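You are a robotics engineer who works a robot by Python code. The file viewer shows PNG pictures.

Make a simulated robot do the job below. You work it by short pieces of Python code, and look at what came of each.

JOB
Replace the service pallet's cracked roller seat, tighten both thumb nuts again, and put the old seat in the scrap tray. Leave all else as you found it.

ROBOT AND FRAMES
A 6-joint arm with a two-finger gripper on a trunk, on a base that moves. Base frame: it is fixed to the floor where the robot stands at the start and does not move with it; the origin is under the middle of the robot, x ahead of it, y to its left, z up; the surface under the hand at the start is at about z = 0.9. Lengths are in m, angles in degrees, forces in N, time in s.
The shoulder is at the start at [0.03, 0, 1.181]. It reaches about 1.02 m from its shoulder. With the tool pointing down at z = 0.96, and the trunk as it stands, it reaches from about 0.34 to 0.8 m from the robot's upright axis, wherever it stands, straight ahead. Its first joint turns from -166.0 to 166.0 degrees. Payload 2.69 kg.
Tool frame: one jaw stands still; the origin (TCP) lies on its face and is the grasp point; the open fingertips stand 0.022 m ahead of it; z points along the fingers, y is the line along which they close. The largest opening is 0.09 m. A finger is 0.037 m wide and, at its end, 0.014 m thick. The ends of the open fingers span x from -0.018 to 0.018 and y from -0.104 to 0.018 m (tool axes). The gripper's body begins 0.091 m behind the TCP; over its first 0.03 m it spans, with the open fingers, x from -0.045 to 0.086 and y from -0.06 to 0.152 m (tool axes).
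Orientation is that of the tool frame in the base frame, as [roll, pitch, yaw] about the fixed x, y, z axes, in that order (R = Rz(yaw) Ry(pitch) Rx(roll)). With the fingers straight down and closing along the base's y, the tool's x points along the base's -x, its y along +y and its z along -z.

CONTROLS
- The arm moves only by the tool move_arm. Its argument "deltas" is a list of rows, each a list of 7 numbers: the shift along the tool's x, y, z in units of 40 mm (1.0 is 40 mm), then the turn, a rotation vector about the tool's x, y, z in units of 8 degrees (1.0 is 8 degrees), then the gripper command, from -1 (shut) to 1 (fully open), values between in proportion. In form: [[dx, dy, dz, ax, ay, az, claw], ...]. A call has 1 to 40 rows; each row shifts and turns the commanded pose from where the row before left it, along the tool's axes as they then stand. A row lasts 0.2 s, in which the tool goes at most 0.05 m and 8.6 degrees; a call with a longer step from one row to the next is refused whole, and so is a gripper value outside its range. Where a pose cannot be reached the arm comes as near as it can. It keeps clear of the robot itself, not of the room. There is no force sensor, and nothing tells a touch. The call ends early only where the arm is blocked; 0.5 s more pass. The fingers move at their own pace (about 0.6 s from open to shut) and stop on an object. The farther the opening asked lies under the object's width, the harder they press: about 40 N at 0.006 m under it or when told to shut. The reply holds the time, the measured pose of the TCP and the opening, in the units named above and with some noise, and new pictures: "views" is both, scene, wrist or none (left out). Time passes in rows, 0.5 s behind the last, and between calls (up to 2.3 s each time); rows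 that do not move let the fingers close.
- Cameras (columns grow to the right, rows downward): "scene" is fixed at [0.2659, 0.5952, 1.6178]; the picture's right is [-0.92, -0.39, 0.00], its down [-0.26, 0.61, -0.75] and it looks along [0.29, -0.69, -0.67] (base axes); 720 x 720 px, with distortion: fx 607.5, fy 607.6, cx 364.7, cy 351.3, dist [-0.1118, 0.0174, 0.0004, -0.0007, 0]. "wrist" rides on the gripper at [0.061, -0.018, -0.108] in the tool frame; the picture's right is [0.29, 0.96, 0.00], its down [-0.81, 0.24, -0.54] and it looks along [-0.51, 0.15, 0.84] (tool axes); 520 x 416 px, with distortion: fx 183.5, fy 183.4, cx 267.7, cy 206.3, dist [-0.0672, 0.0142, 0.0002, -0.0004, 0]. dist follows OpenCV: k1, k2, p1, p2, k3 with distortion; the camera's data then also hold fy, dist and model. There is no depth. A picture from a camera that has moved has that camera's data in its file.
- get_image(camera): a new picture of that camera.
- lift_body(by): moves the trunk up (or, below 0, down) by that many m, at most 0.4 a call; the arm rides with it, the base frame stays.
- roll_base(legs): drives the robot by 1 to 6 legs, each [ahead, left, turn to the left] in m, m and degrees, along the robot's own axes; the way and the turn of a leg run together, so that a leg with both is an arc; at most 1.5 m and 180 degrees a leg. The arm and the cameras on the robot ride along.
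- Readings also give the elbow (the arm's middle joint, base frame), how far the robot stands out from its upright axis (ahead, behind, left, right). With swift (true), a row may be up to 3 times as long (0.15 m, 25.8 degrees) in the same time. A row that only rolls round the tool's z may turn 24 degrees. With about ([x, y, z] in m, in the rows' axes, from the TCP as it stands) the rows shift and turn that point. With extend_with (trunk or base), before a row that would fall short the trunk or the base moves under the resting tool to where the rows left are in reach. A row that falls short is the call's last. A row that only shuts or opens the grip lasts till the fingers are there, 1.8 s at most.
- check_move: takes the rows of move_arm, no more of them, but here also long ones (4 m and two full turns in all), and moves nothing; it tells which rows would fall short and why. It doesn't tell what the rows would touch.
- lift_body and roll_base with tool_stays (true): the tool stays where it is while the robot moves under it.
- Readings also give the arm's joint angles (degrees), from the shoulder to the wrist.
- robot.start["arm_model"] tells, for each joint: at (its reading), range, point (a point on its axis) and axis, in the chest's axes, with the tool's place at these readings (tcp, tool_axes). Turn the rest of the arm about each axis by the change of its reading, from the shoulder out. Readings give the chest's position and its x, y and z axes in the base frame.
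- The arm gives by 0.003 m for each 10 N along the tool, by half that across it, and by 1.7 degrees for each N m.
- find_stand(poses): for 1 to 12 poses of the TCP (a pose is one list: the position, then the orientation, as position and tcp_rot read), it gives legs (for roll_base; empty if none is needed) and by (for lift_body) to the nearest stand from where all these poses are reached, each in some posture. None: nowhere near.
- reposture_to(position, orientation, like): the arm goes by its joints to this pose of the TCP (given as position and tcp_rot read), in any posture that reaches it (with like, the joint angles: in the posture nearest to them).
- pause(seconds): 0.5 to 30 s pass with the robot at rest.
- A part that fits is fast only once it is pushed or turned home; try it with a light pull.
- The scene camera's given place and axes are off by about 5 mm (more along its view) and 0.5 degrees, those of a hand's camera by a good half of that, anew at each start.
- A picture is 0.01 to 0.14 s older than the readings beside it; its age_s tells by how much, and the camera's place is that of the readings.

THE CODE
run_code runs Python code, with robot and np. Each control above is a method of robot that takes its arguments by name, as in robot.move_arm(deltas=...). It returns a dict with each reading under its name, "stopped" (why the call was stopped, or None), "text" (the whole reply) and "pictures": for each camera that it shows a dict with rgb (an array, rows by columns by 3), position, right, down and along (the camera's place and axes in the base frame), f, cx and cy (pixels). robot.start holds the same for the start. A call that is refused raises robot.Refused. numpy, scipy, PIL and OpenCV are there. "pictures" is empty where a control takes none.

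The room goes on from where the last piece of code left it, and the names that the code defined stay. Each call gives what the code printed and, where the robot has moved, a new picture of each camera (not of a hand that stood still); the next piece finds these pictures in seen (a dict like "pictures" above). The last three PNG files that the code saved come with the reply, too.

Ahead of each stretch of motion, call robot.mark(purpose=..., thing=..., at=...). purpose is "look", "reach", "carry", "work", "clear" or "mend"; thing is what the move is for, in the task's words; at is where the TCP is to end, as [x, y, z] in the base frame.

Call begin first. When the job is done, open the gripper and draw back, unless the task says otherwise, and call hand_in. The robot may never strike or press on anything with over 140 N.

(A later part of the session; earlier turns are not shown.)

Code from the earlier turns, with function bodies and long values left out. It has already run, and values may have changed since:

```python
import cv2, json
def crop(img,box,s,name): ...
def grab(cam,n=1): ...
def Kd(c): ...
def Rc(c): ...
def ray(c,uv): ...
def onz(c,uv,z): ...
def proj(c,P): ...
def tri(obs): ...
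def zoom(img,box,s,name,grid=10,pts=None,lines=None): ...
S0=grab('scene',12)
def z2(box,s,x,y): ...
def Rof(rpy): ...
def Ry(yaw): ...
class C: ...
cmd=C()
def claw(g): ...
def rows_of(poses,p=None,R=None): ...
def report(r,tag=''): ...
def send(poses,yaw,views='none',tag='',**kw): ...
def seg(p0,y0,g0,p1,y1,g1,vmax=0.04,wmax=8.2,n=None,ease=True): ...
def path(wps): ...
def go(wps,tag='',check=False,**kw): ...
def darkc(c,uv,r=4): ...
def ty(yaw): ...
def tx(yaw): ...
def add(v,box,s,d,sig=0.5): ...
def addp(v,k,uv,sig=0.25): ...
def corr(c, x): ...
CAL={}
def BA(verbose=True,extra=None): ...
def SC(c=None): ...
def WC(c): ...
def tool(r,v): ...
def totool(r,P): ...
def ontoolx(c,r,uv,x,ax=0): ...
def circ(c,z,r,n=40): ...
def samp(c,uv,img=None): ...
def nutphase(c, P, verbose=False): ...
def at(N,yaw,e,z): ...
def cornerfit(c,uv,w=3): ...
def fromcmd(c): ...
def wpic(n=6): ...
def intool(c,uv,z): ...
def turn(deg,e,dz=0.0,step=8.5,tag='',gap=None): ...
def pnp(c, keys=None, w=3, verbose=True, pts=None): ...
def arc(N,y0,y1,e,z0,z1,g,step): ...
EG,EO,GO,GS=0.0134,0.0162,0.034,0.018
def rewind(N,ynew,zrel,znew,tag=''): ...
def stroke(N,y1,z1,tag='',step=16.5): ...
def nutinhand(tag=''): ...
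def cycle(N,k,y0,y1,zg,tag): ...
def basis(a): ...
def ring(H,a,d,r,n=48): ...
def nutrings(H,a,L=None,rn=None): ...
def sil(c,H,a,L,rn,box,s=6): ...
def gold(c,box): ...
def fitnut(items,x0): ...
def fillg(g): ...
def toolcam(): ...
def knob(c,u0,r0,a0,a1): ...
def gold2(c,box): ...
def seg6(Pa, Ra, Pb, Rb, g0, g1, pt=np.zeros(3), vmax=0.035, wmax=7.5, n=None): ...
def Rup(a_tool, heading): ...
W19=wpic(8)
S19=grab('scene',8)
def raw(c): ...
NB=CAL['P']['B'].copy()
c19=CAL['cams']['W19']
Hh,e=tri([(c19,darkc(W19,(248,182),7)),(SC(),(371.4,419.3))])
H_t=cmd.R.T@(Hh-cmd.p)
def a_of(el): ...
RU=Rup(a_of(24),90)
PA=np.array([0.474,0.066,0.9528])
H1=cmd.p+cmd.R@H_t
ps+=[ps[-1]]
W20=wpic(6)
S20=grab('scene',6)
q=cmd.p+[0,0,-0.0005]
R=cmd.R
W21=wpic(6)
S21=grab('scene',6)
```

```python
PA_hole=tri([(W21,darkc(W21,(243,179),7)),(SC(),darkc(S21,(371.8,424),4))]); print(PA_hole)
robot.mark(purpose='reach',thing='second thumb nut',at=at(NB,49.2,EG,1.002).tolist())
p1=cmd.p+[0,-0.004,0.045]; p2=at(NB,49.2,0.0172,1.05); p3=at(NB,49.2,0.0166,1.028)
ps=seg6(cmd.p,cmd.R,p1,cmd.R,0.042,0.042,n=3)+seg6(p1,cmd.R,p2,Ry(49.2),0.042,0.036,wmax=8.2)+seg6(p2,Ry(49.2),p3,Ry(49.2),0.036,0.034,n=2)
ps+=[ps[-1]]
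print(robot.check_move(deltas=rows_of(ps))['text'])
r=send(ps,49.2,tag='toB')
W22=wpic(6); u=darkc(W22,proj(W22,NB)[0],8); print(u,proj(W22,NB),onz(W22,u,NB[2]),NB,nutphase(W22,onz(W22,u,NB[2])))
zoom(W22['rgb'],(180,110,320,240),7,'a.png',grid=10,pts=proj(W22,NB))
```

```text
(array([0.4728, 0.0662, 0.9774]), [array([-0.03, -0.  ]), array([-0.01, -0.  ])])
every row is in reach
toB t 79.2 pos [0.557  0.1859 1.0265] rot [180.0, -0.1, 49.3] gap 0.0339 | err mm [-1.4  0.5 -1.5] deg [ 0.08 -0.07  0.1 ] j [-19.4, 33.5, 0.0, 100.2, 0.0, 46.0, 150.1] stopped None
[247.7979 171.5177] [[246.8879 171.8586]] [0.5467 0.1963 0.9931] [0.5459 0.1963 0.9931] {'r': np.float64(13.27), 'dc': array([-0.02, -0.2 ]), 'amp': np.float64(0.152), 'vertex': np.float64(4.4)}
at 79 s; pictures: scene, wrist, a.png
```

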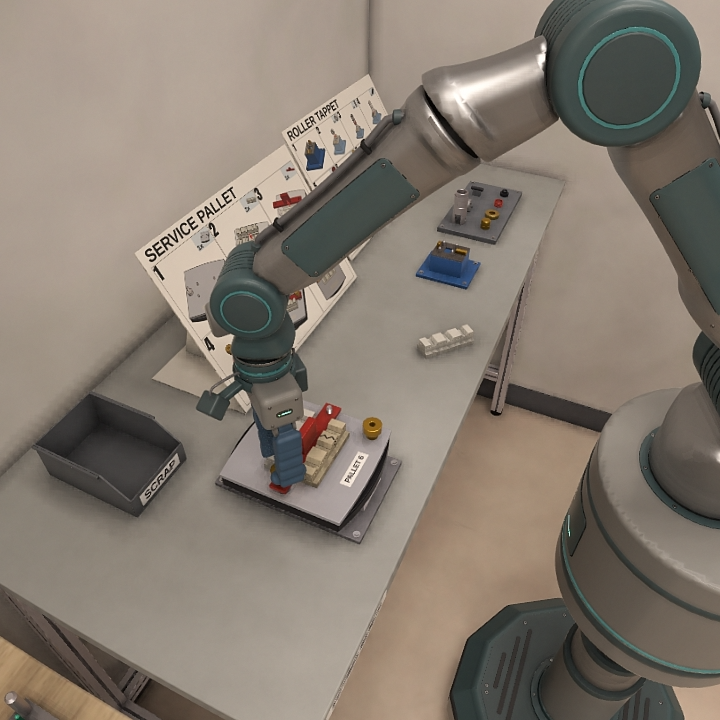

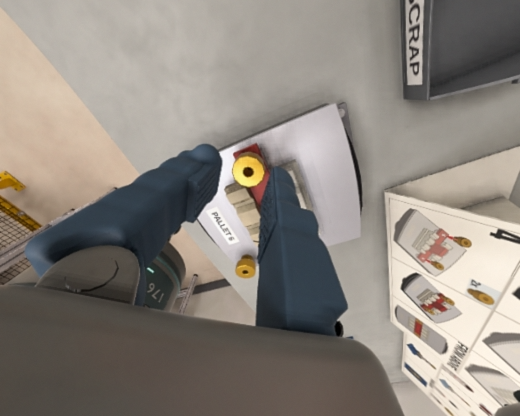

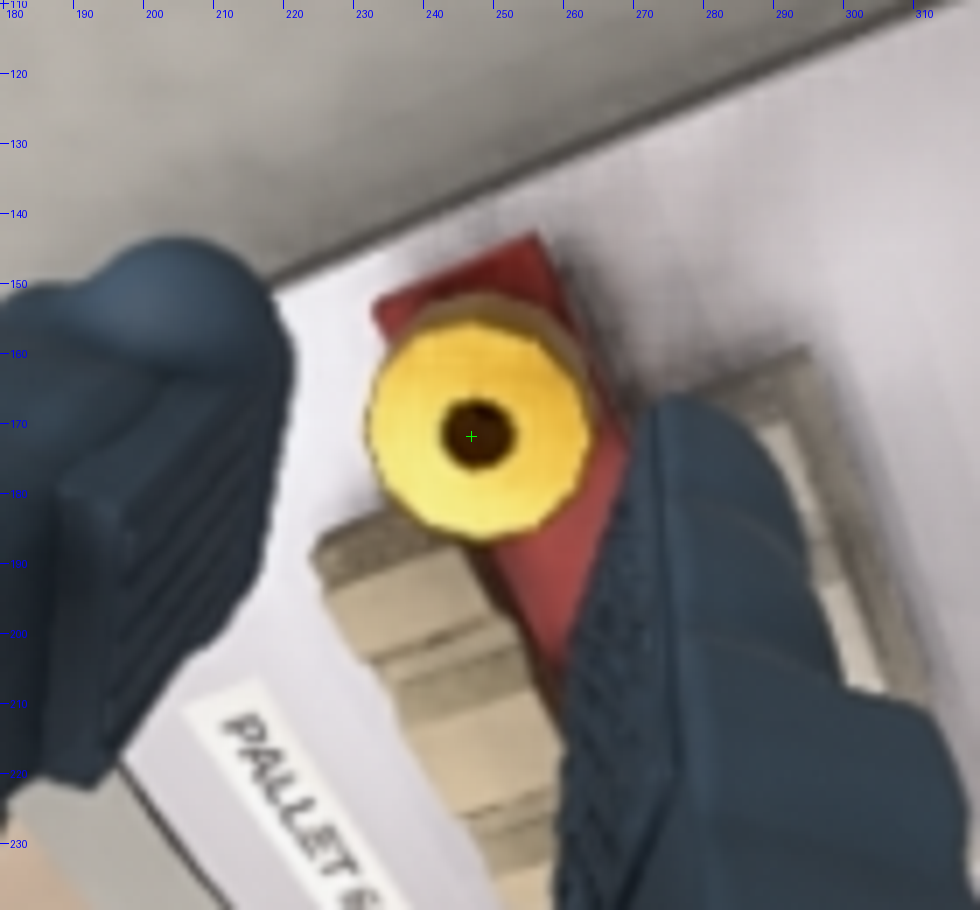

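```python
NBh=np.array([0.5465,0.1964,NB[2]])
def hold(n=1): return [(cmd.p.copy(),cmd.R.copy(),cmd.gap)]*n
def gripnut(N,y,z,tag='',n=1):
    ps=seg(cmd.p,cmd.yaw,cmd.gap,at(N,y,EO,z),y,GO,n=n)
    q=at(N,y,EG,z); ps+=[(q,Ry(y),GO),(q,Ry(y),GO),(q,Ry(y),GS)]
    return send(ps,y,tag=tag)
r=gripnut(NBh,49.2,1.003,'gripB',n=4)
c,u=nutinhand(); print(u,intool(c,u,r['position'][2]-NB[2]),nutphase(c,onz(c,u,NB[2])))
zoom(c['rgb'],(180,130,300,240),7,'a.png',grid=10)
```

```text
gripB t 81.5 pos [0.5552 0.1863 1.0017] rot [179.8, 0.1, 49.3] gap 0.0264 | err mm [-1.4 -1.3 -1.3] deg [-0.21 -0.09  0.1 ] j [-19.7, 35.7, 0.0, 101.1, -0.4, 42.9, 150.7] stopped None
[247.63  185.955] [ 0.0006 -0.0135  0.0086] {'r': np.float64(13.47), 'dc': array([-0.26, -0.13]), 'amp': np.float64(0.162), 'vertex': np.float64(5.1)}
at 81 s; pictures: scene, wrist, a.png
```

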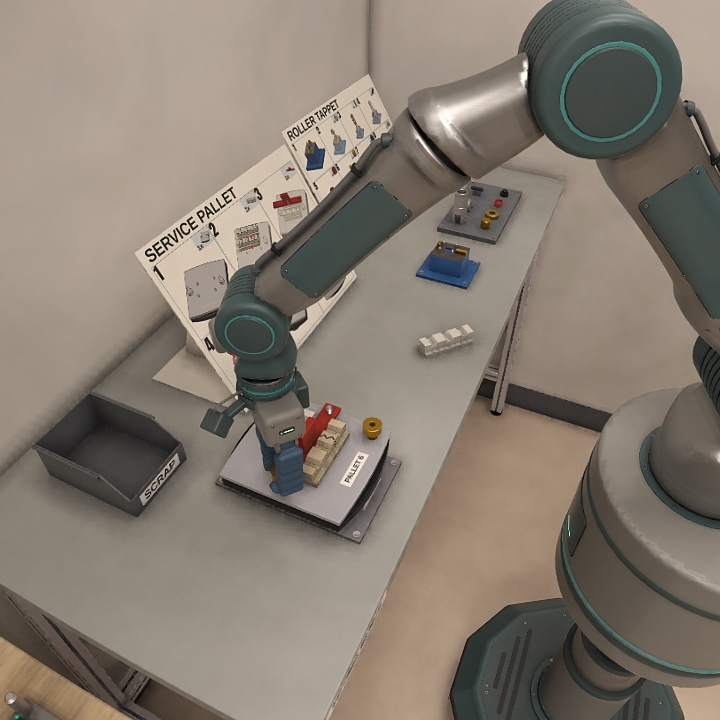

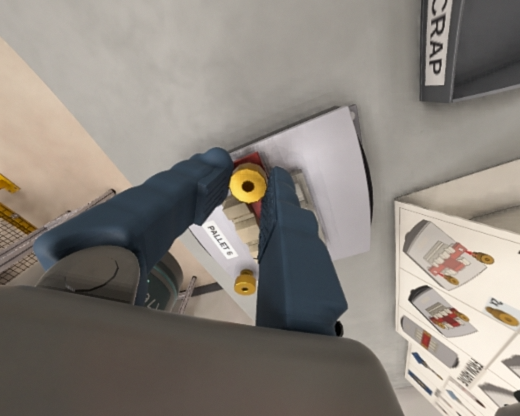

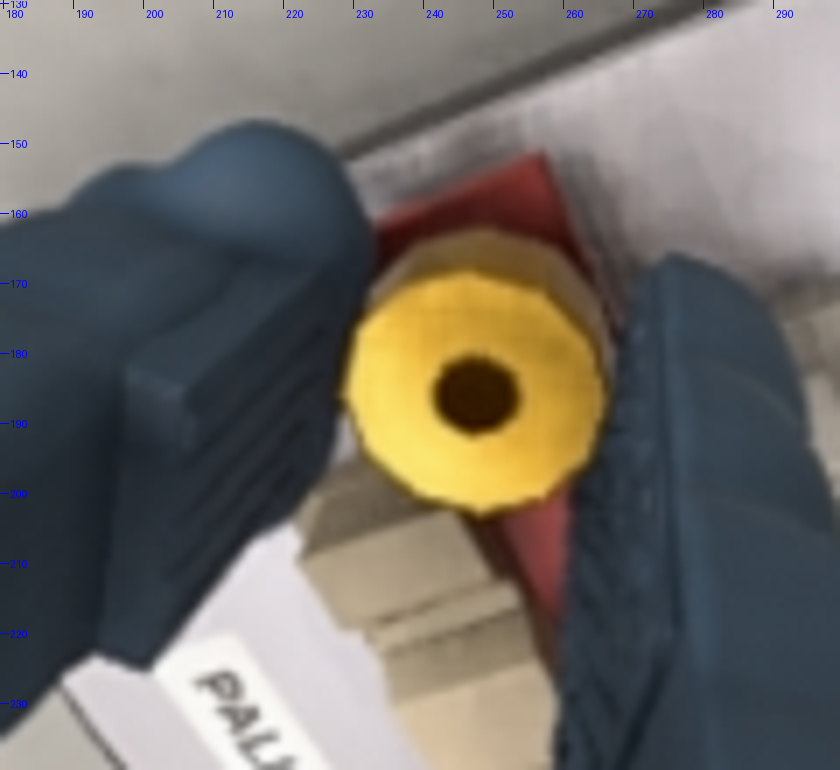

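```python
def rewind2(N,ynew,zrel,zhigh,tag=''):
    y=cmd.yaw; q=at(N,y,EG,zrel)
    ps=[(q,Ry(y),GS),(q,Ry(y),GO),(at(N,y,EO,zrel),Ry(y),GO)] if abs(zrel-cmd.p[2])>0.0003 else [(cmd.p.copy(),Ry(y),GO),(at(N,y,EO,zrel),Ry(y),GO)]
    a=arc(N,y,ynew,EO,zrel,zrel,GO,22)
    a=[(p+[0,0,(zhigh-zrel)*min(1,(i+1)/3)],R,g) for i,(p,R,g) in enumerate(a)]
    return send(ps+a,ynew,tag=tag,swift=True)
robot.mark(purpose='work',thing='second thumb nut',at=at(NBh,366,EG,1.008).tolist())
z0=r['position'][2]
r=stroke(NBh,366,1.003+0.0011,'B stroke1',step=15); print('rise',r['position'][2]-z0)
c,u=nutinhand(); print(u,nutphase(c,onz(c,u,NB[2]+0.0011)))
r=rewind2(NBh,36,1.004,1.0055,'B rewind1')
r=gripnut(NBh,36,1.0035,'B grip2')
c,u=nutinhand(); print(u,nutphase(c,onz(c,u,NB[2]+0.0011)))
zoom(c['rgb'],(180,130,300,240),7,'a.png',grid=10)
```

```text
B stroke1 t 86.4 pos [0.5472 0.1843 1.0021] rot [179.9, 0.3, 6.3] gap 0.0264 | err mm [-0.7  1.2 -2. ] deg [-0.13  0.29  0.3 ] j [-19.5, 34.8, 0.0, 102.6, -0.1, 42.8, -166.8] stopped None
rise 0.00039999999999995595
[247.6059 185.9009] {'r': np.float64(13.38), 'dc': array([-0.05, -0.06]), 'amp': np.float64(0.099), 'vertex': np.float64(21.7)}
B rewind1 t 90.7 pos [0.5565 0.1826 1.0036] rot [179.8, 0.0, 35.7] gap 0.0342 | err mm [ 0.5 -0.7 -1.9] deg [-0.16 -0.12 -0.3 ] j [-19.3, 35.3, 0.0, 101.3, -0.3, 43.1, 163.8] stopped None
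B grip2 t 92.1 pos [0.5547 0.1862 1.0025] rot [180.0, 0.1, 36.1] gap 0.026 | err mm [ 0.3  0.6 -1. ] deg [-0.06  0.08  0.1 ] j [-19.5, 35.5, 0.0, 101.3, -0.1, 43.1, 163.5] stopped None
[246.9988 187.8158] {'r': np.float64(13.4), 'dc': array([-0.21, -0.14]), 'amp': np.float64(0.148), 'vertex': np.float64(21.0)}
at 92 s; pictures: scene, wrist, a.png
```

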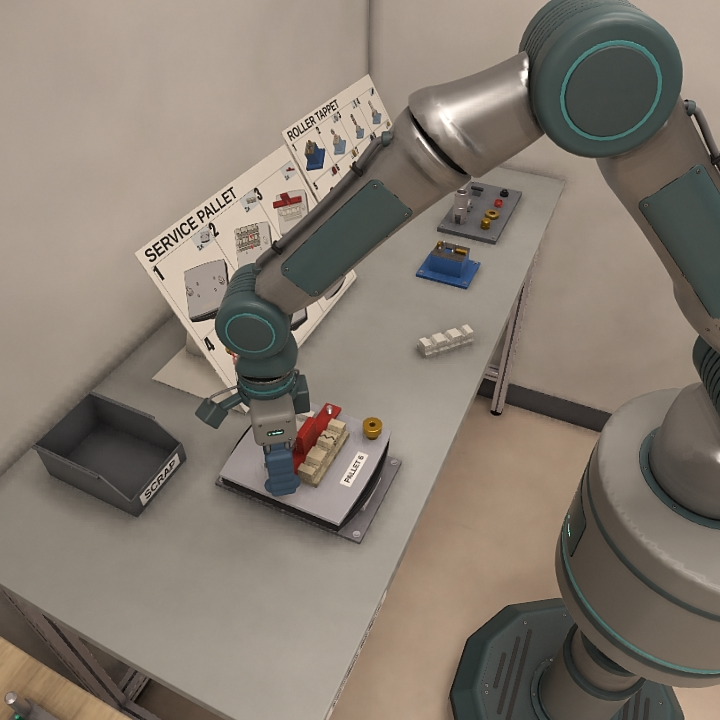

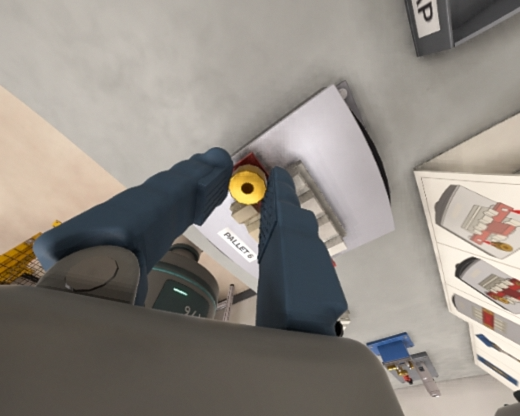

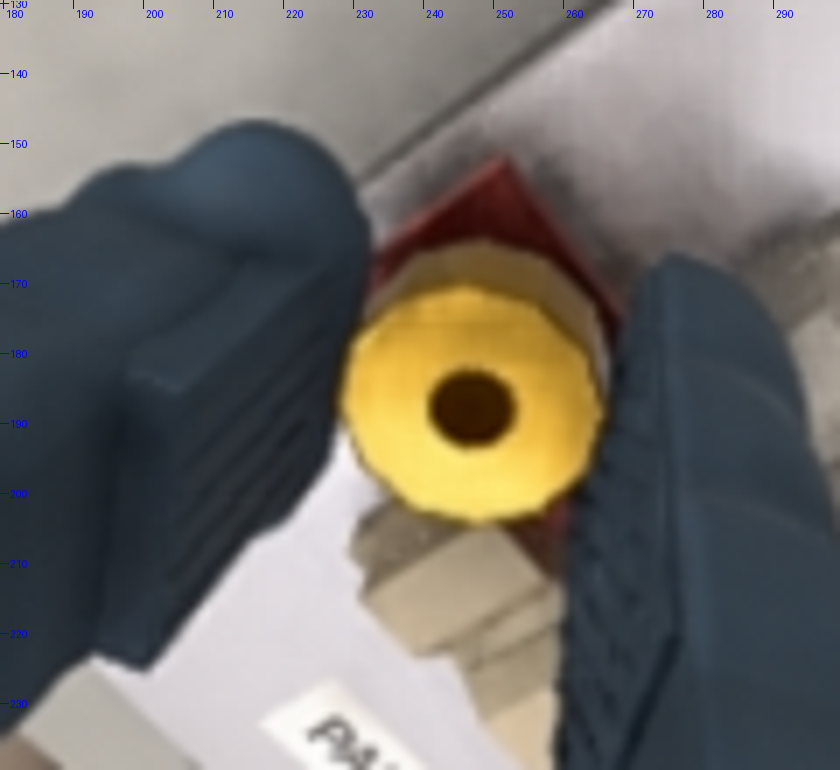

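```python
def ok(r): return 0.0252<r['finger_gap']<0.0275 and not r['stopped']
for k,zn in ((2,1.004),(3,1.0045),(4,None)):
    z0=r['position'][2]; zg=cmd.p[2]
    r=stroke(NBh,366,zg+0.00115+0.0028,f'B stroke{k}',step=15); rise=r['position'][2]-z0
    c,u=nutinhand(); print('rise',round(rise*1e3,1),u,darkc(c,proj(c,PA_hole[0])[0],6))
    if rise>0.0024 or not ok(r) or zn is None: break
    r=rewind2(NBh,36,zg+0.00115,zn+0.002,f'B rewind{k}')
    r=gripnut(NBh,36,zn,f'B grip{k+1}')
    if not ok(r): break
zoom(c['rgb'],(180,130,300,240),7,'a.png',grid=10)
```

```text
B stroke2 t 97.2 pos [0.5481 0.1834 1.0052] rot [179.8, 0.3, 6.0] gap 0.026 | err mm [ 0.2  0.3 -2.2] deg [-0.23  0.28  0.  ] j [-19.6, 34.5, 0.0, 102.9, -0.3, 42.6, -166.0] stopped None
rise 2.7 [247.1255 187.7429] [327.2759 270.1103]
at 97 s; pictures: scene, wrist, a.png
```

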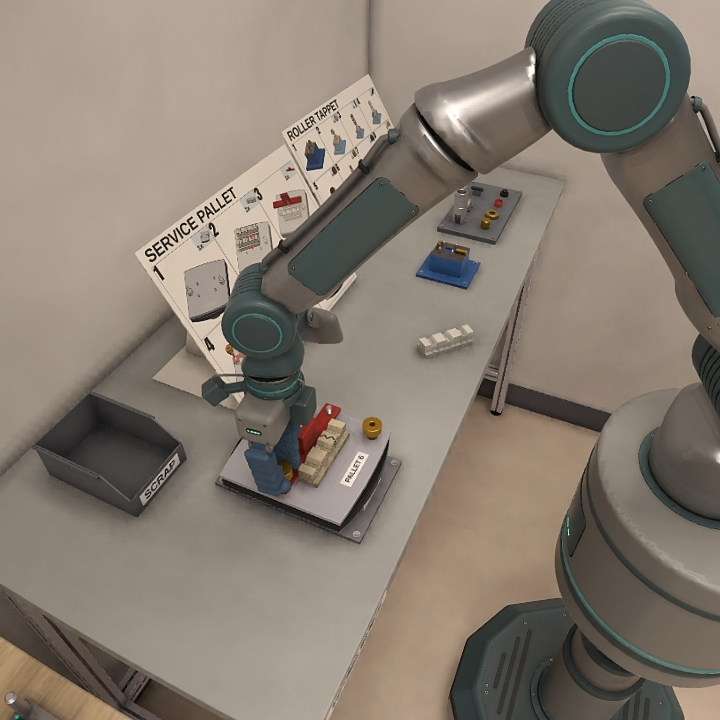

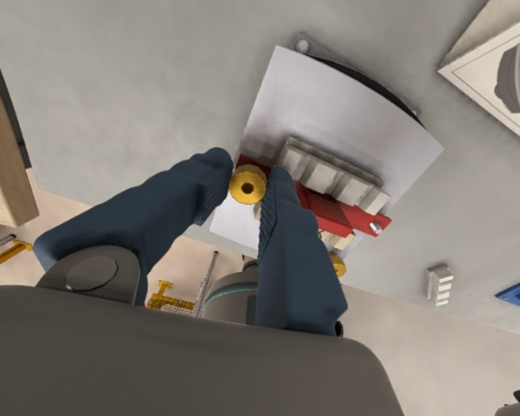

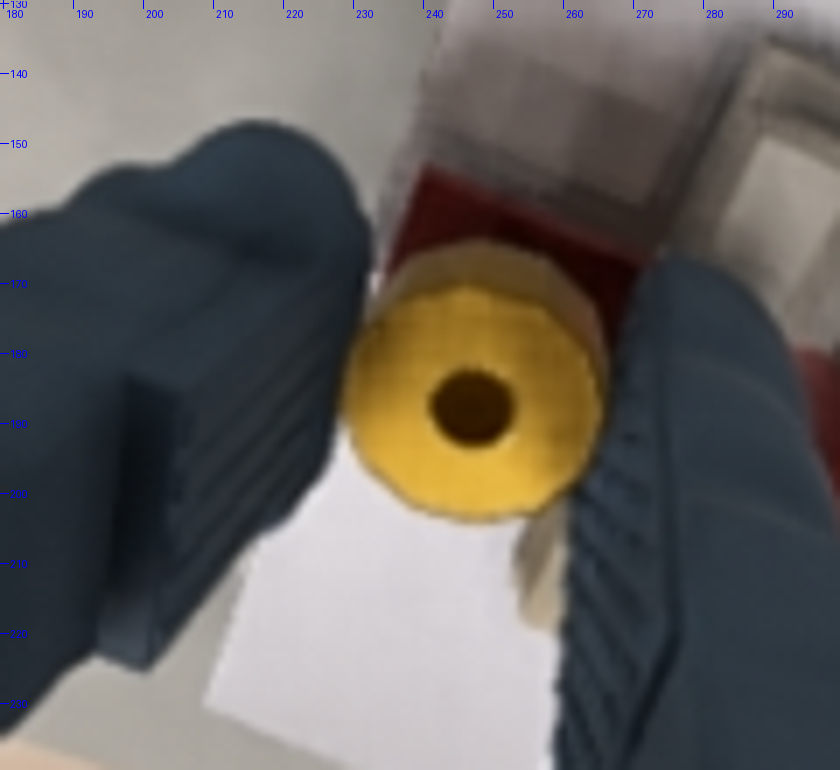

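```python
c=wpic(8); S23=grab('scene',10)
cc=pnp(c,['pFA','pFB','pNB','gFA','gFB','gNA','bbl'])
print(cc['cmd'][0])
zoom(c['rgb'],(190,30,460,280),4.5,'a.png',grid=10,pts=proj(cc,np.array(list(CAL['P'].values()))))
a=np.concatenate([s['rgb'][450:500,260:305] for s in (S0,S23)],1); zoom(a,(0,0,90,50),14,'b.png',grid=5)
```

```text
pnp ['pFA', 'pFB', 'pNB', 'gFA', 'gFB', 'gNA', 'bbl'] res [0.5 0.2 0.3 0.3 0.5 0.4 0.3] tcp err mm [ 0.58 -0.31 -3.47] rot [-0.04  0.1  -0.52]
[0.5485 0.1828 1.004 ]
at 97 s; pictures: a.png, b.png
```

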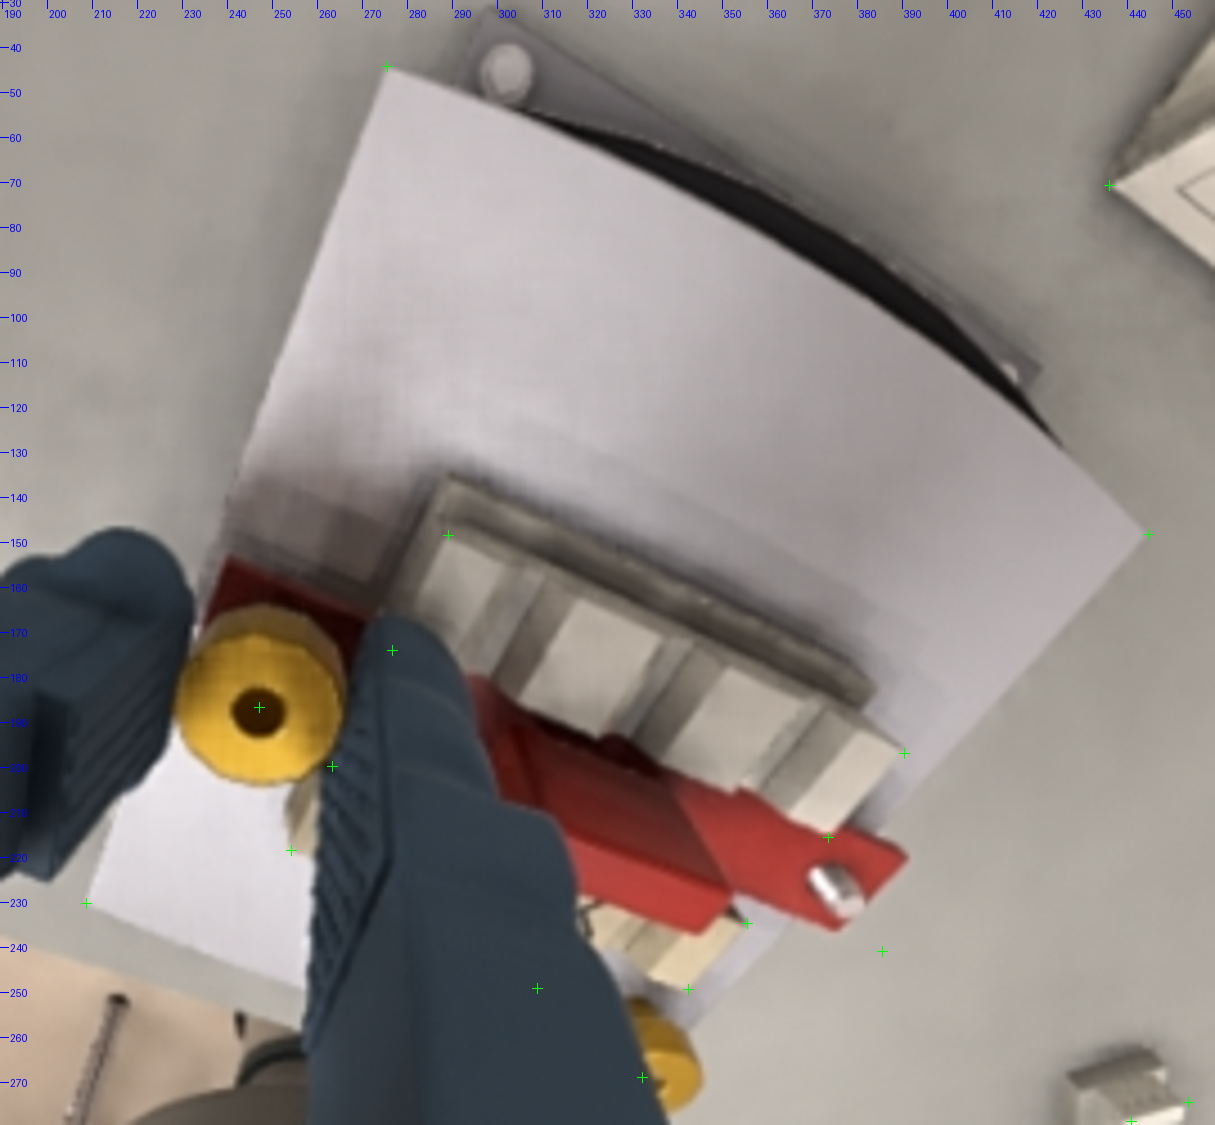

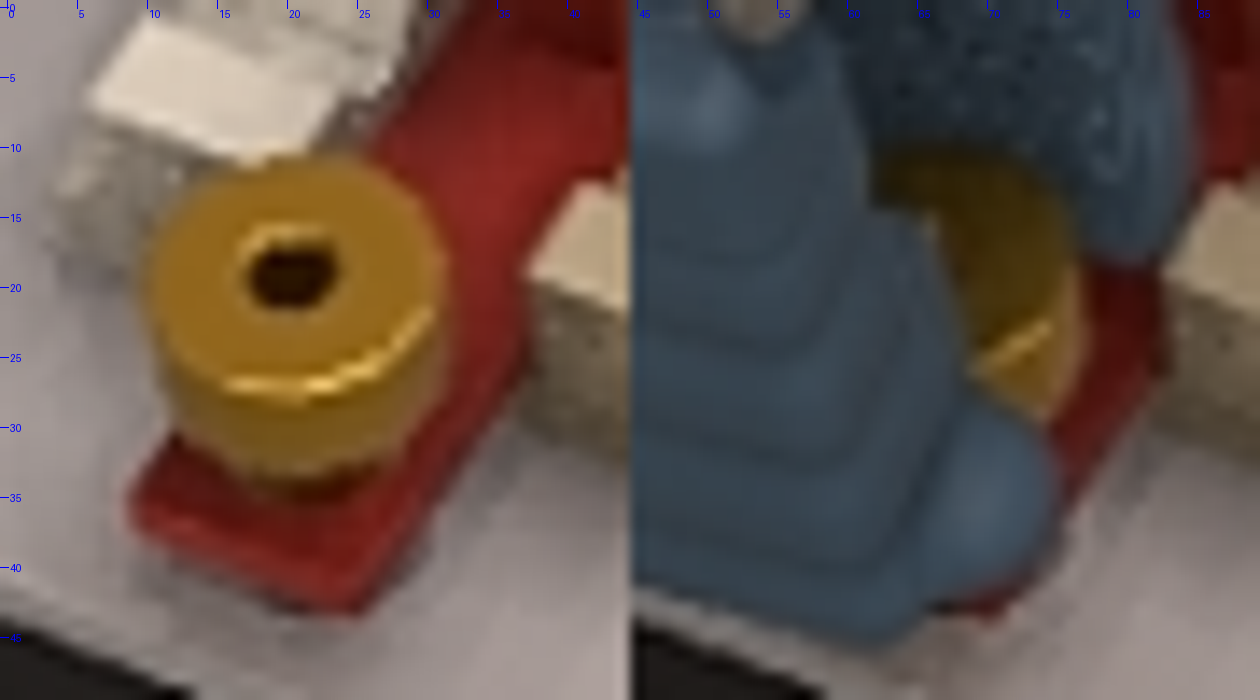

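```python
KB=['pFA','pFB','pNB','gFA','gFB','gNA','bbl']
for k,zn in ((3,1.004),(4,1.0045)):
    r=rewind2(NBh,36,cmd.p[2]-0.003,zn+0.002,f'B rewind{k-1}')
    r=gripnut(NBh,36,zn,f'B grip{k}')
    if not ok(r): break
    z0=r['position'][2]
    r=stroke(NBh,366,zn+0.00115+0.003,f'B stroke{k}',step=15); rise=r['position'][2]-z0
    c,u=nutinhand(); cc=pnp(c,KB); dz=cc['cmd'][0][2]-cmd.p[2]; print('rise',round(rise*1e3,1),u,'z',cc['cmd'][0][2])
    if dz>-0.002 or not ok(r): break
S24=grab('scene',10)
a=np.concatenate([s['rgb'][450:500,260:305] for s in (S23,S24)],1); zoom(a,(0,0,90,50),12,'b.png',grid=5)
```

```text
B rewind2 t 101.8 pos [0.5576 0.1836 1.0047] rot [-179.9, -0.1, 35.8] gap 0.034 | err mm [ 1.6  0.3 -1.3] deg [ 0.14 -0.02 -0.2 ] j [-19.3, 35.3, 0.0, 101.0, 0.1, 43.5, 163.5] stopped None
B grip3 t 103.2 pos [0.5534 0.1861 1.0029] rot [179.8, 0.2, 35.8] gap 0.0257 | err mm [-1.   0.5 -1.1] deg [-0.28  0.04 -0.2 ] j [-19.7, 35.4, 0.0, 101.4, -0.3, 43.1, 164.1] stopped None
B stroke3 t 108.2 pos [0.5472 0.1837 1.0042] rot [179.9, 0.3, 6.4] gap 0.0257 | err mm [-0.7  0.6 -3.9] deg [-0.13  0.29  0.4 ] j [-19.5, 34.5, 0.0, 102.8, -0.1, 42.8, -166.8] stopped None
pnp ['pFA', 'pFB', 'pNB', 'gFA', 'gFB', 'gNA', 'bbl'] res [0.5 0.3 0.5 0.5 0.4 0.8 1.8] tcp err mm [-0.4  -0.63 -2.86] rot [ 0.2  -0.29  0.14]
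rise 1.3 [247.0957 187.7769] z 1.0052919024218436
B rewind3 t 112.8 pos [0.5554 0.1832 1.0052] rot [-179.8, -0.1, 35.8] gap 0.034 | err mm [-0.6 -0.1 -1.3] deg [ 0.22  0.04 -0.2 ] j [-19.1, 35.0, 0.0, 101.5, 0.4, 43.2, 163.0] stopped None
B grip4 t 114.1 pos [0.5546 0.1859 1.0033] rot [-179.9, 0.0, 36.1] gap 0.0258 | err mm [ 0.2  0.3 -1.2] deg [0.08 0.06 0.1 ] j [-19.4, 35.3, 0.0, 101.4, 0.2, 43.2, 163.1] stopped None
B stroke4 t 119.2 pos [0.5471 0.1825 1.0056] rot [179.9, 0.3, 6.3] gap 0.0258 | err mm [-0.8 -0.6 -3. ] deg [-0.13  0.29  0.3 ] j [-19.4, 34.3, 0.0, 102.9, -0.1, 42.9, -166.8] stopped None
pnp ['pFA', 'pFB', 'pNB', 'gFA', 'gFB', 'gNA', 'bbl'] res [0.3 0.3 0.8 0.4 1.4 0.7 1.7] tcp err mm [-0.52 -0.48 -3.1 ] rot [-0.07 -0.2   0.17]
rise 2.3 [247.206  187.3572] z 1.005547355226755
at 119 s; pictures: scene, wrist, b.png
```

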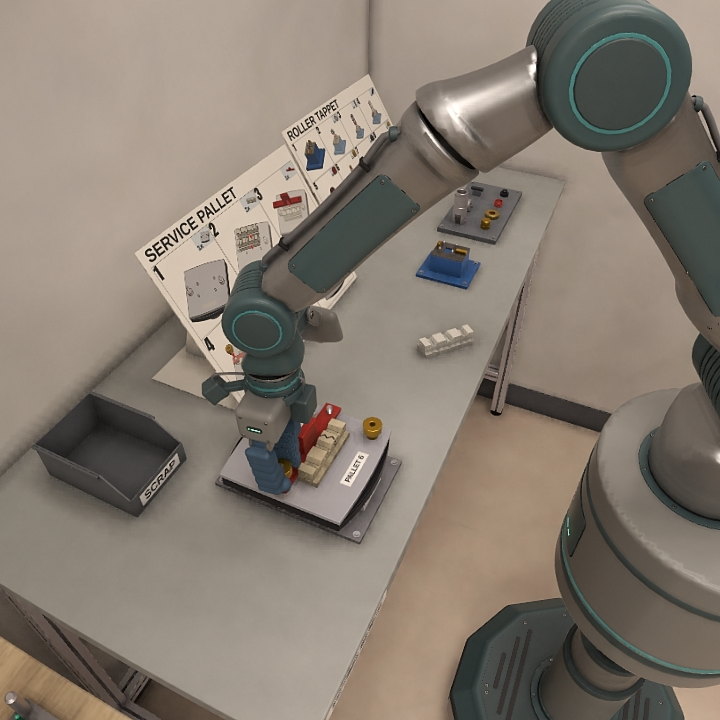

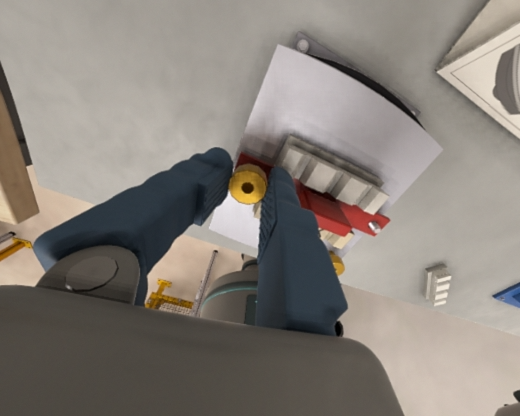

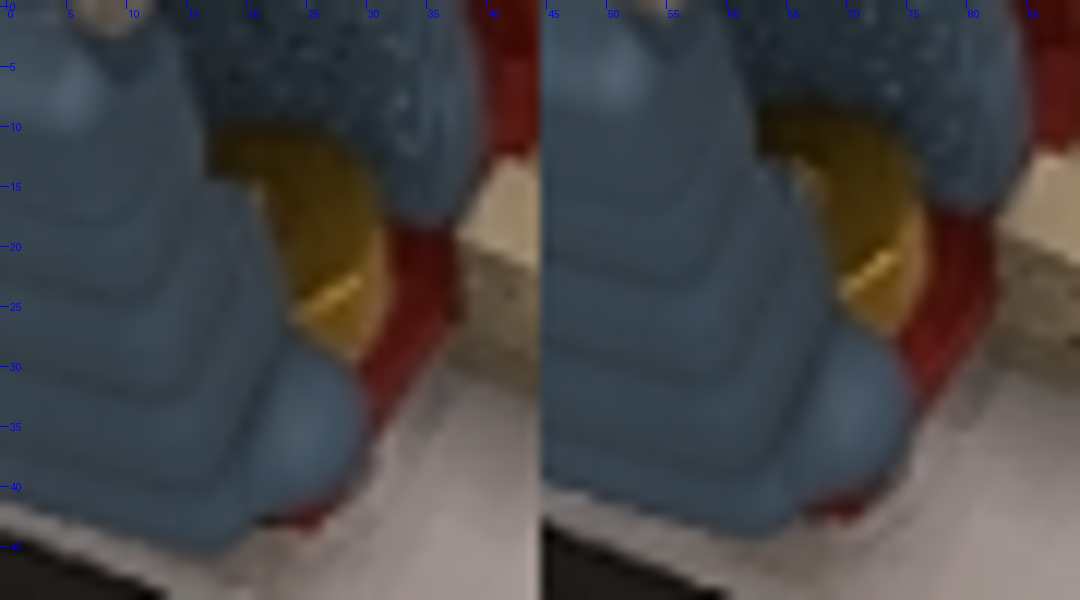

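```python
ca=wpic(6); z0=r['position'][2]
ps=[(cmd.p+[0,0,0.003],cmd.R,GS)]*3
r=send(ps,cmd.yaw,tag='B pull'); print('rise',r['position'][2]-z0)
cb=wpic(6)
for c in (ca,cb): print(cornerfit(c,(442,149)),cornerfit(c,(276,45)),cornerfit(c,(388,196)),darkc(c,(247,187),9))
```

```text
B pull t 119.8 pos [0.5476 0.1829 1.0063] rot [179.7, 0.3, 6.2] gap 0.0258 | err mm [-0.3 -0.2 -5.3] deg [-0.33  0.27  0.2 ] j [-19.4, 34.2, 0.0, 102.9, -0.1, 43.1, -166.7] stopped None
rise 0.0006999999999999229
[442.9587 148.7887] [277.6065  43.6004] [389.3268 196.5035] [247.2059 187.3576]
[441.1979 147.8728] [276.8356  43.3438] [387.4774 194.9845] [247.3144 187.2575]
at 120 s; pictures: scene, wrist
```

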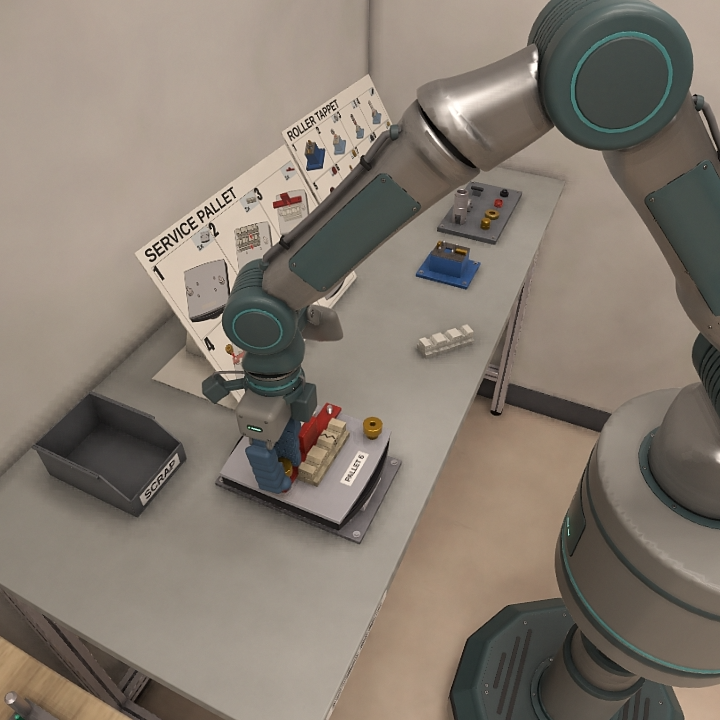

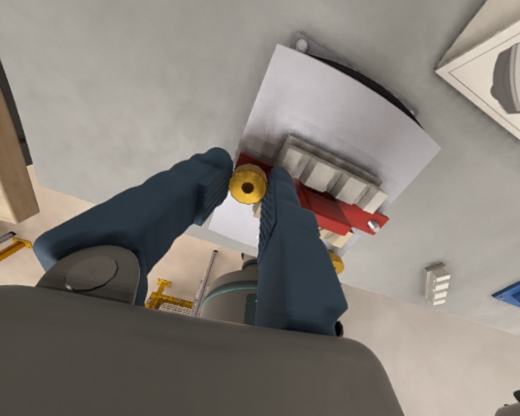

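```python
S25=grab('scene',12)
def shift(a,b,box):
    x0,y0,x1,y1=box; A=a['f32'][y0:y1,x0:x1].mean(2).astype(np.float32); B=b['f32'][y0:y1,x0:x1].mean(2).astype(np.float32)
    M=np.eye(2,3,dtype=np.float32); cc_,M=cv2.findTransformECC(A,B,M,cv2.MOTION_TRANSLATION,(3,100,1e-6),None,1); return np.round(M[:,2],2),round(cc_,3)
for nm,b in dict(label=(336,448,372,490),cornerNB=(325,510,350,535),barA=(318,398,345,420),screw=(345,522,368,545),oldB=(303,470,325,492)).items():
    print(nm,[shift(S19,s,b) for s in (S23,S24,S25)])
print('finger',shift(S24,S25,(262,465,290,490)),'nut',shift(S24,S25,(283,460,293,478)), shift(S23,S24,(283,460,293,478)))
a=np.concatenate([s['rgb'][450:500,260:305] for s in (S23,S24,S25)],1); zoom(a,(0,0,135,50),10,'b.png',grid=5)
```

```text
label [(array([ 0.26, -0.11], dtype=float32), 0.974), (array([ 0.15, -0.35], dtype=float32), 0.959), (array([ 0.26, -0.75], dtype=float32), 0.965)]
cornerNB [(array([0.52, 0.02], dtype=float32), 0.996), (array([ 0.2 , -0.39], dtype=float32), 0.964), (array([ 0.37, -1.24], dtype=float32), 0.977)]
barA [(array([-0.21, -0.03], dtype=float32), 0.947), (array([ 0.06, -0.15], dtype=float32), 0.958), (array([ 0.23, -0.38], dtype=float32), 0.899)]
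screw [(array([0.01, 0.05], dtype=float32), 0.991), (array([-0.01,  0.01], dtype=float32), 0.99), (array([-0.01, -0.01], dtype=float32), 0.987)]
oldB [(array([0.35, 0.04], dtype=float32), 0.902), (array([ 0.17, -0.5 ], dtype=float32), 0.947), (array([ 0.44, -1.33], dtype=float32), 0.763)]
finger (array([ 0.45, -1.13], dtype=float32), 0.844) nut (array([ 0.18, -1.18], dtype=float32), 0.937) (array([-0.1 , -2.24], dtype=float32), 0.951)
at 120 s; pictures: b.png
```

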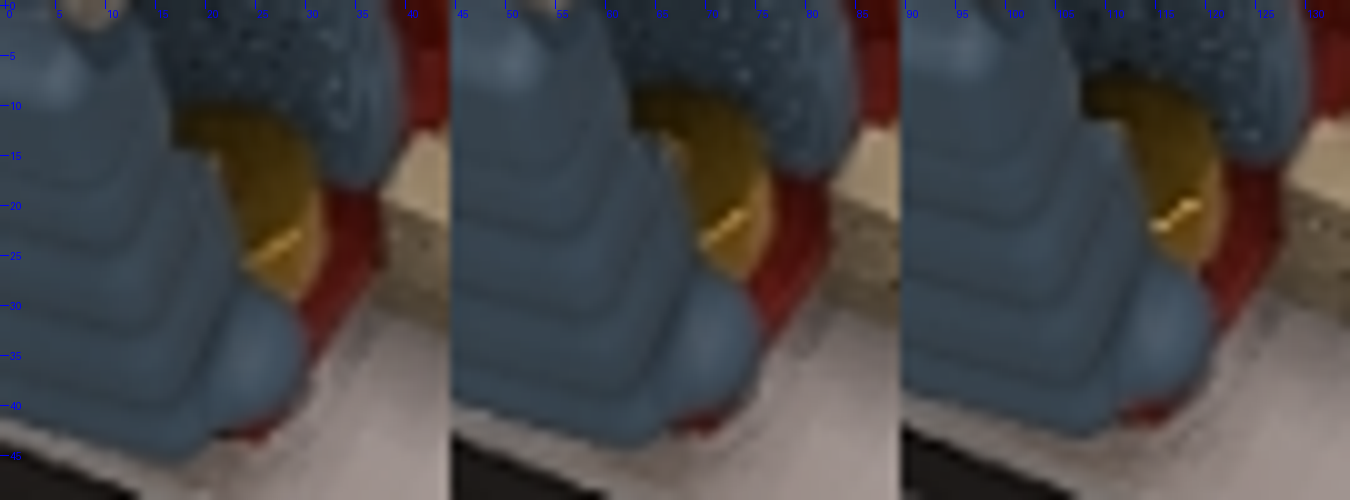

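```python
y=cmd.yaw
r=send([(at(NBh,y,EG,1.0085),Ry(y),GS),(at(NBh,y,EG,1.0055),Ry(y),GS),(at(NBh,y,EG,1.0052),Ry(y),GS)],y,tag='lower')
r=rewind2(NBh,36,1.0052,1.0065,'B rewind4')
r=gripnut(NBh,36,1.0048,'B grip5')
c5B=wpic(6); S26=grab('scene',10); print(darkc(c5B,(247,188),9))
BOX=dict(label=(336,448,372,490),cornerNB=(325,510,350,535),cornerFB=(210,462,238,485),cornerFA=(270,385,298,405))
print({nm:shift(S0,S26,b)[0] for nm,b in BOX.items()})
if ok(r):
    z0=r['position'][2]
    r=stroke(NBh,36+165,1.0048+0.0006+0.0018,'B stroke5a',step=15); print('rise',r['position'][2]-z0)
    c=wpic(6); S27=grab('scene',10); print(darkc(c,(247,188),9))
    print({nm:shift(S26,S27,b)[0] for nm,b in BOX.items() if nm in('label','cornerNB')})
    zoom(c['rgb'],(150,90,330,260),6,'a.png',grid=10)
    zoom(S27['rgb'],(240,430,330,520),10,'b.png',grid=10)
```

```text
lower t 120.5 pos [0.5462 0.182  1.005 ] rot [179.6, 0.3, 6.1] gap 0.0258 | err mm [-1.7 -1.1 -0.2] deg [-0.43  0.26  0.1 ] j [-19.6, 34.6, 0.0, 102.6, -0.5, 43.0, -166.1] stopped None
B rewind4 t 125.0 pos [0.5565 0.1836 1.0045] rot [179.8, 0.1, 35.6] gap 0.034 | err mm [ 0.5  0.3 -2. ] deg [-0.22 -0.04 -0.4 ] j [-19.3, 35.2, 0.0, 101.3, -0.3, 43.3, 164.0] stopped None
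B grip5 t 126.2 pos [0.5542 0.1856 1.0041] rot [179.6, 0.2, 35.9] gap 0.026 | err mm [-0.2  0.  -0.7] deg [-0.44 -0.07 -0.1 ] j [-19.7, 35.2, 0.0, 101.5, -0.6, 43.1, 164.3] stopped None
[246.9712 188.2954]
{'label': array([ 0.24, -0.12], dtype=float32), 'cornerNB': array([ 0.21, -0.12], dtype=float32), 'cornerFB': array([0.24, 0.02], dtype=float32), 'cornerFA': array([-5.64, 10.24], dtype=float32)}
B stroke5a t 129.1 pos [0.541  0.2078 1.006 ] rot [-179.9, -0.1, -159.0] gap 0.026 | err mm [-0.7 -1.1 -1.2] deg [-0.13  0.06  0.  ] j [-22.2, 34.7, 0.0, 102.2, 0.0, 43.0, 1.3] stopped None
rise 0.0019000000000000128
[247.3197 188.5548]
{'label': array([0.02, 0.  ], dtype=float32), 'cornerNB': array([ 0.  , -0.04], dtype=float32)}
at 129 s; pictures: scene, wrist, a.png, b.png
```

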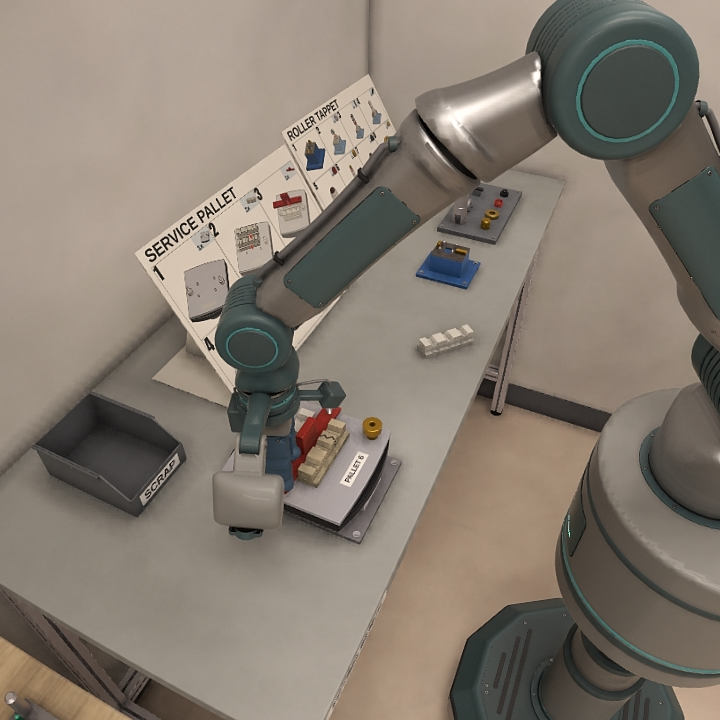

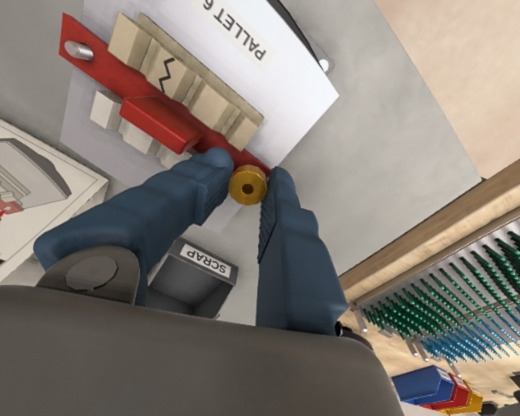

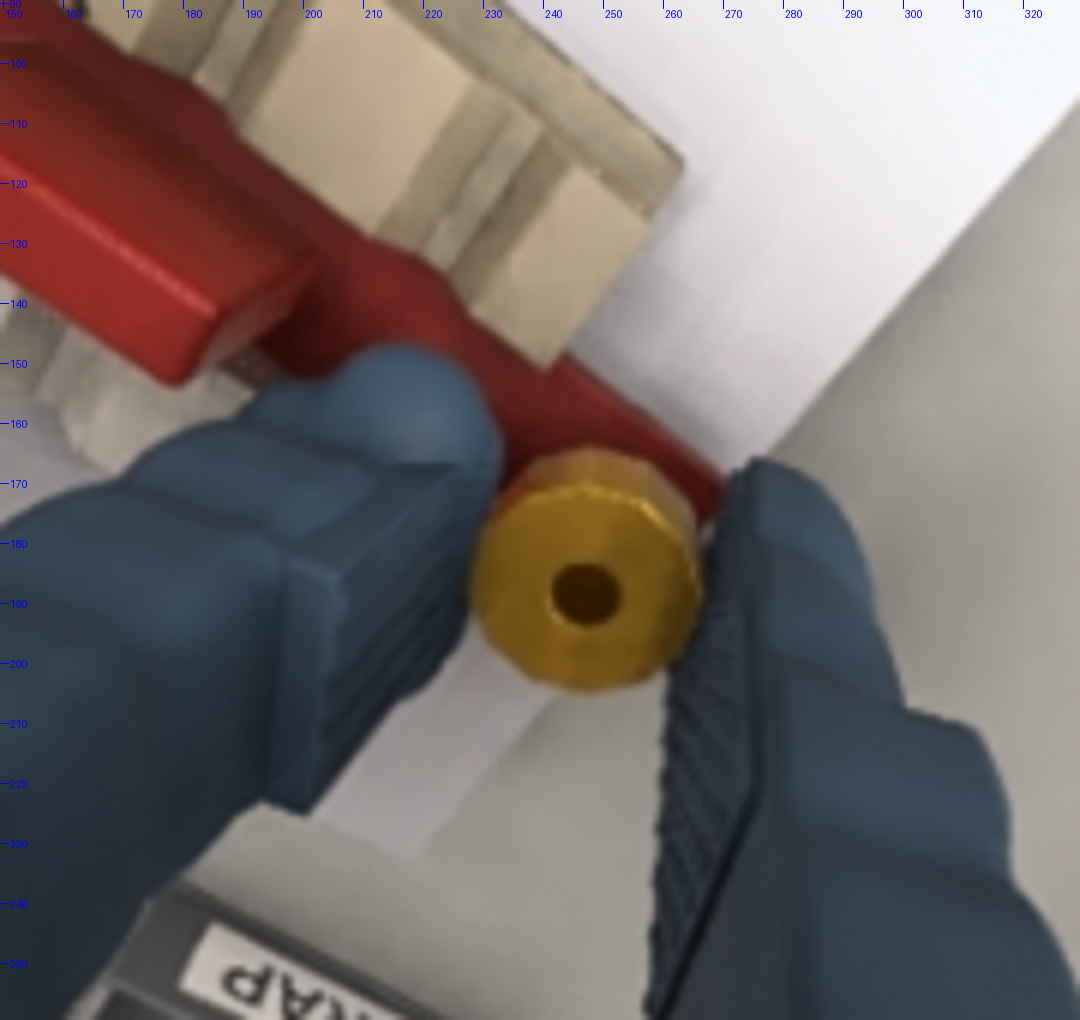

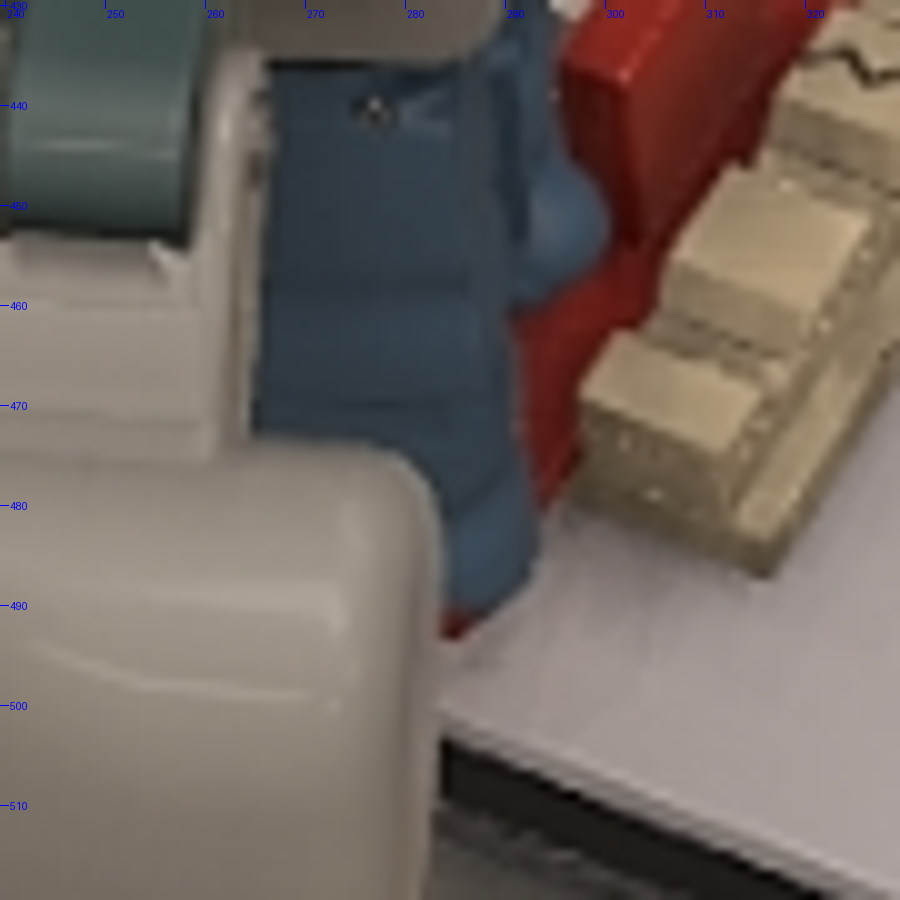

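```python
ca=wpic(6); z0=r['position'][2]
r=send([(cmd.p+[0,0,0.002],cmd.R,GS)]*3,cmd.yaw,tag='B pull'); print('rise',r['position'][2]-z0)
cb=wpic(6); S28=grab('scene',10)
for c in (ca,cb): print(cornerfit(c,(339,95)),cornerfit(c,(65,13)),cornerfit(c,(122,13)),darkc(c,(247,188),9))
print({nm:shift(S27,S28,b)[0] for nm,b in BOX.items() if nm in('label','cornerNB')},shift(S27,S28,(280,445,302,492)))
```

```text
B pull t 129.8 pos [0.5432 0.207  1.0082] rot [-179.9, -0.1, -159.0] gap 0.026 | err mm [ 1.5 -1.9 -1. ] deg [-0.13  0.06  0.  ] j [-22.1, 34.6, 0.0, 102.0, 0.0, 43.4, 1.2] stopped None
rise 0.0021999999999999797
[339.0466  95.199 ] [62.5226 11.7535] [119.6104  11.0434] [247.324  188.5531]
[339.3199  95.0364] [67.5478 13.3597] [122.4607  11.3951] [247.3222 188.5676]
{'label': array([0., 0.], dtype=float32), 'cornerNB': array([ 0.02, -0.02], dtype=float32)} (array([-0.18, -0.52], dtype=float32), 0.948)
at 130 s; pictures: scene, wrist
```

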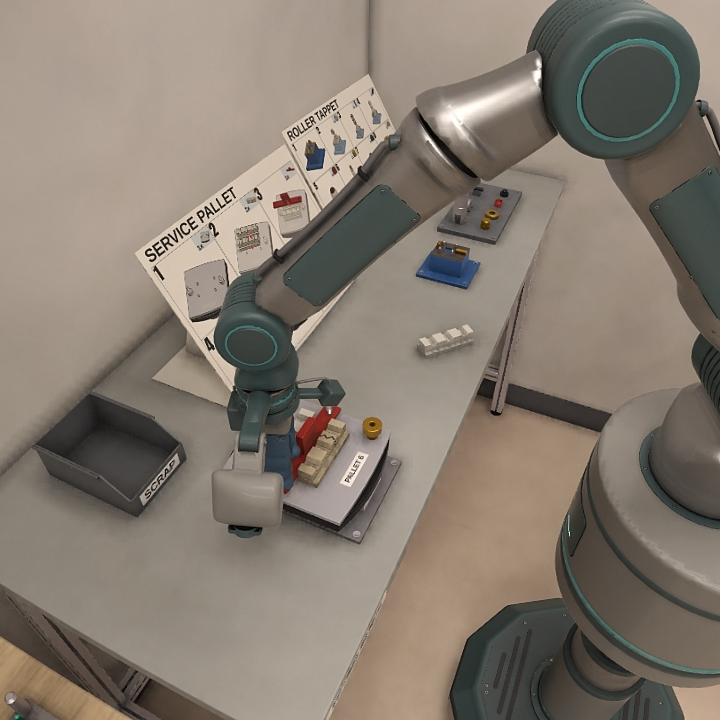

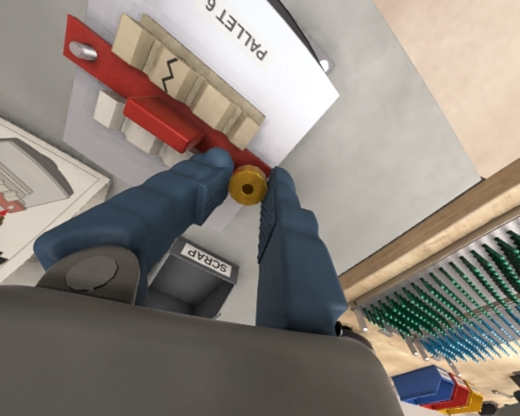

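```python
PB=np.array([0.478,0.197,0.9528])
robot.mark(purpose='carry',thing='second thumb nut',at=at(PB,156,EG,0.984).tolist())
ps,y=path([(cmd.p+[0,0,0.016],None,None,dict(n=2)),(at(PB,156,EG,1.018),156,None,dict(vmax=0.02)),(at(PB,156,EG,0.988),156,None,dict(n=3)),(at(PB,156,EG,0.984),156,None,dict(n=2))])
r=send(ps+[ps[-1]],y,tag='standB')
c=wpic(6); S29=grab('scene',8); print(darkc(c,(247,188),9))
zoom(c['rgb'],(150,90,330,260),6,'a.png',grid=10)
zoom(S29['rgb'],(285,455,375,545),10,'b.png',grid=10,lines=[proj(SC(),q) for q in nutrings(PB+[0,0,0.024],[0,0,1],0.024,0.009)])
```

```text
standB t 132.9 pos [0.4829 0.208  0.983 ] rot [-179.8, 0.1, 156.0] gap 0.026 | err mm [-0.6 -1.2 -1. ] deg [-0.22 -0.01 -0.  ] j [-24.8, 31.6, 0.0, 113.1, -0.3, 35.2, 49.1] stopped None
[247.1832 188.7871]
at 133 s; pictures: scene, wrist, a.png, b.png
```

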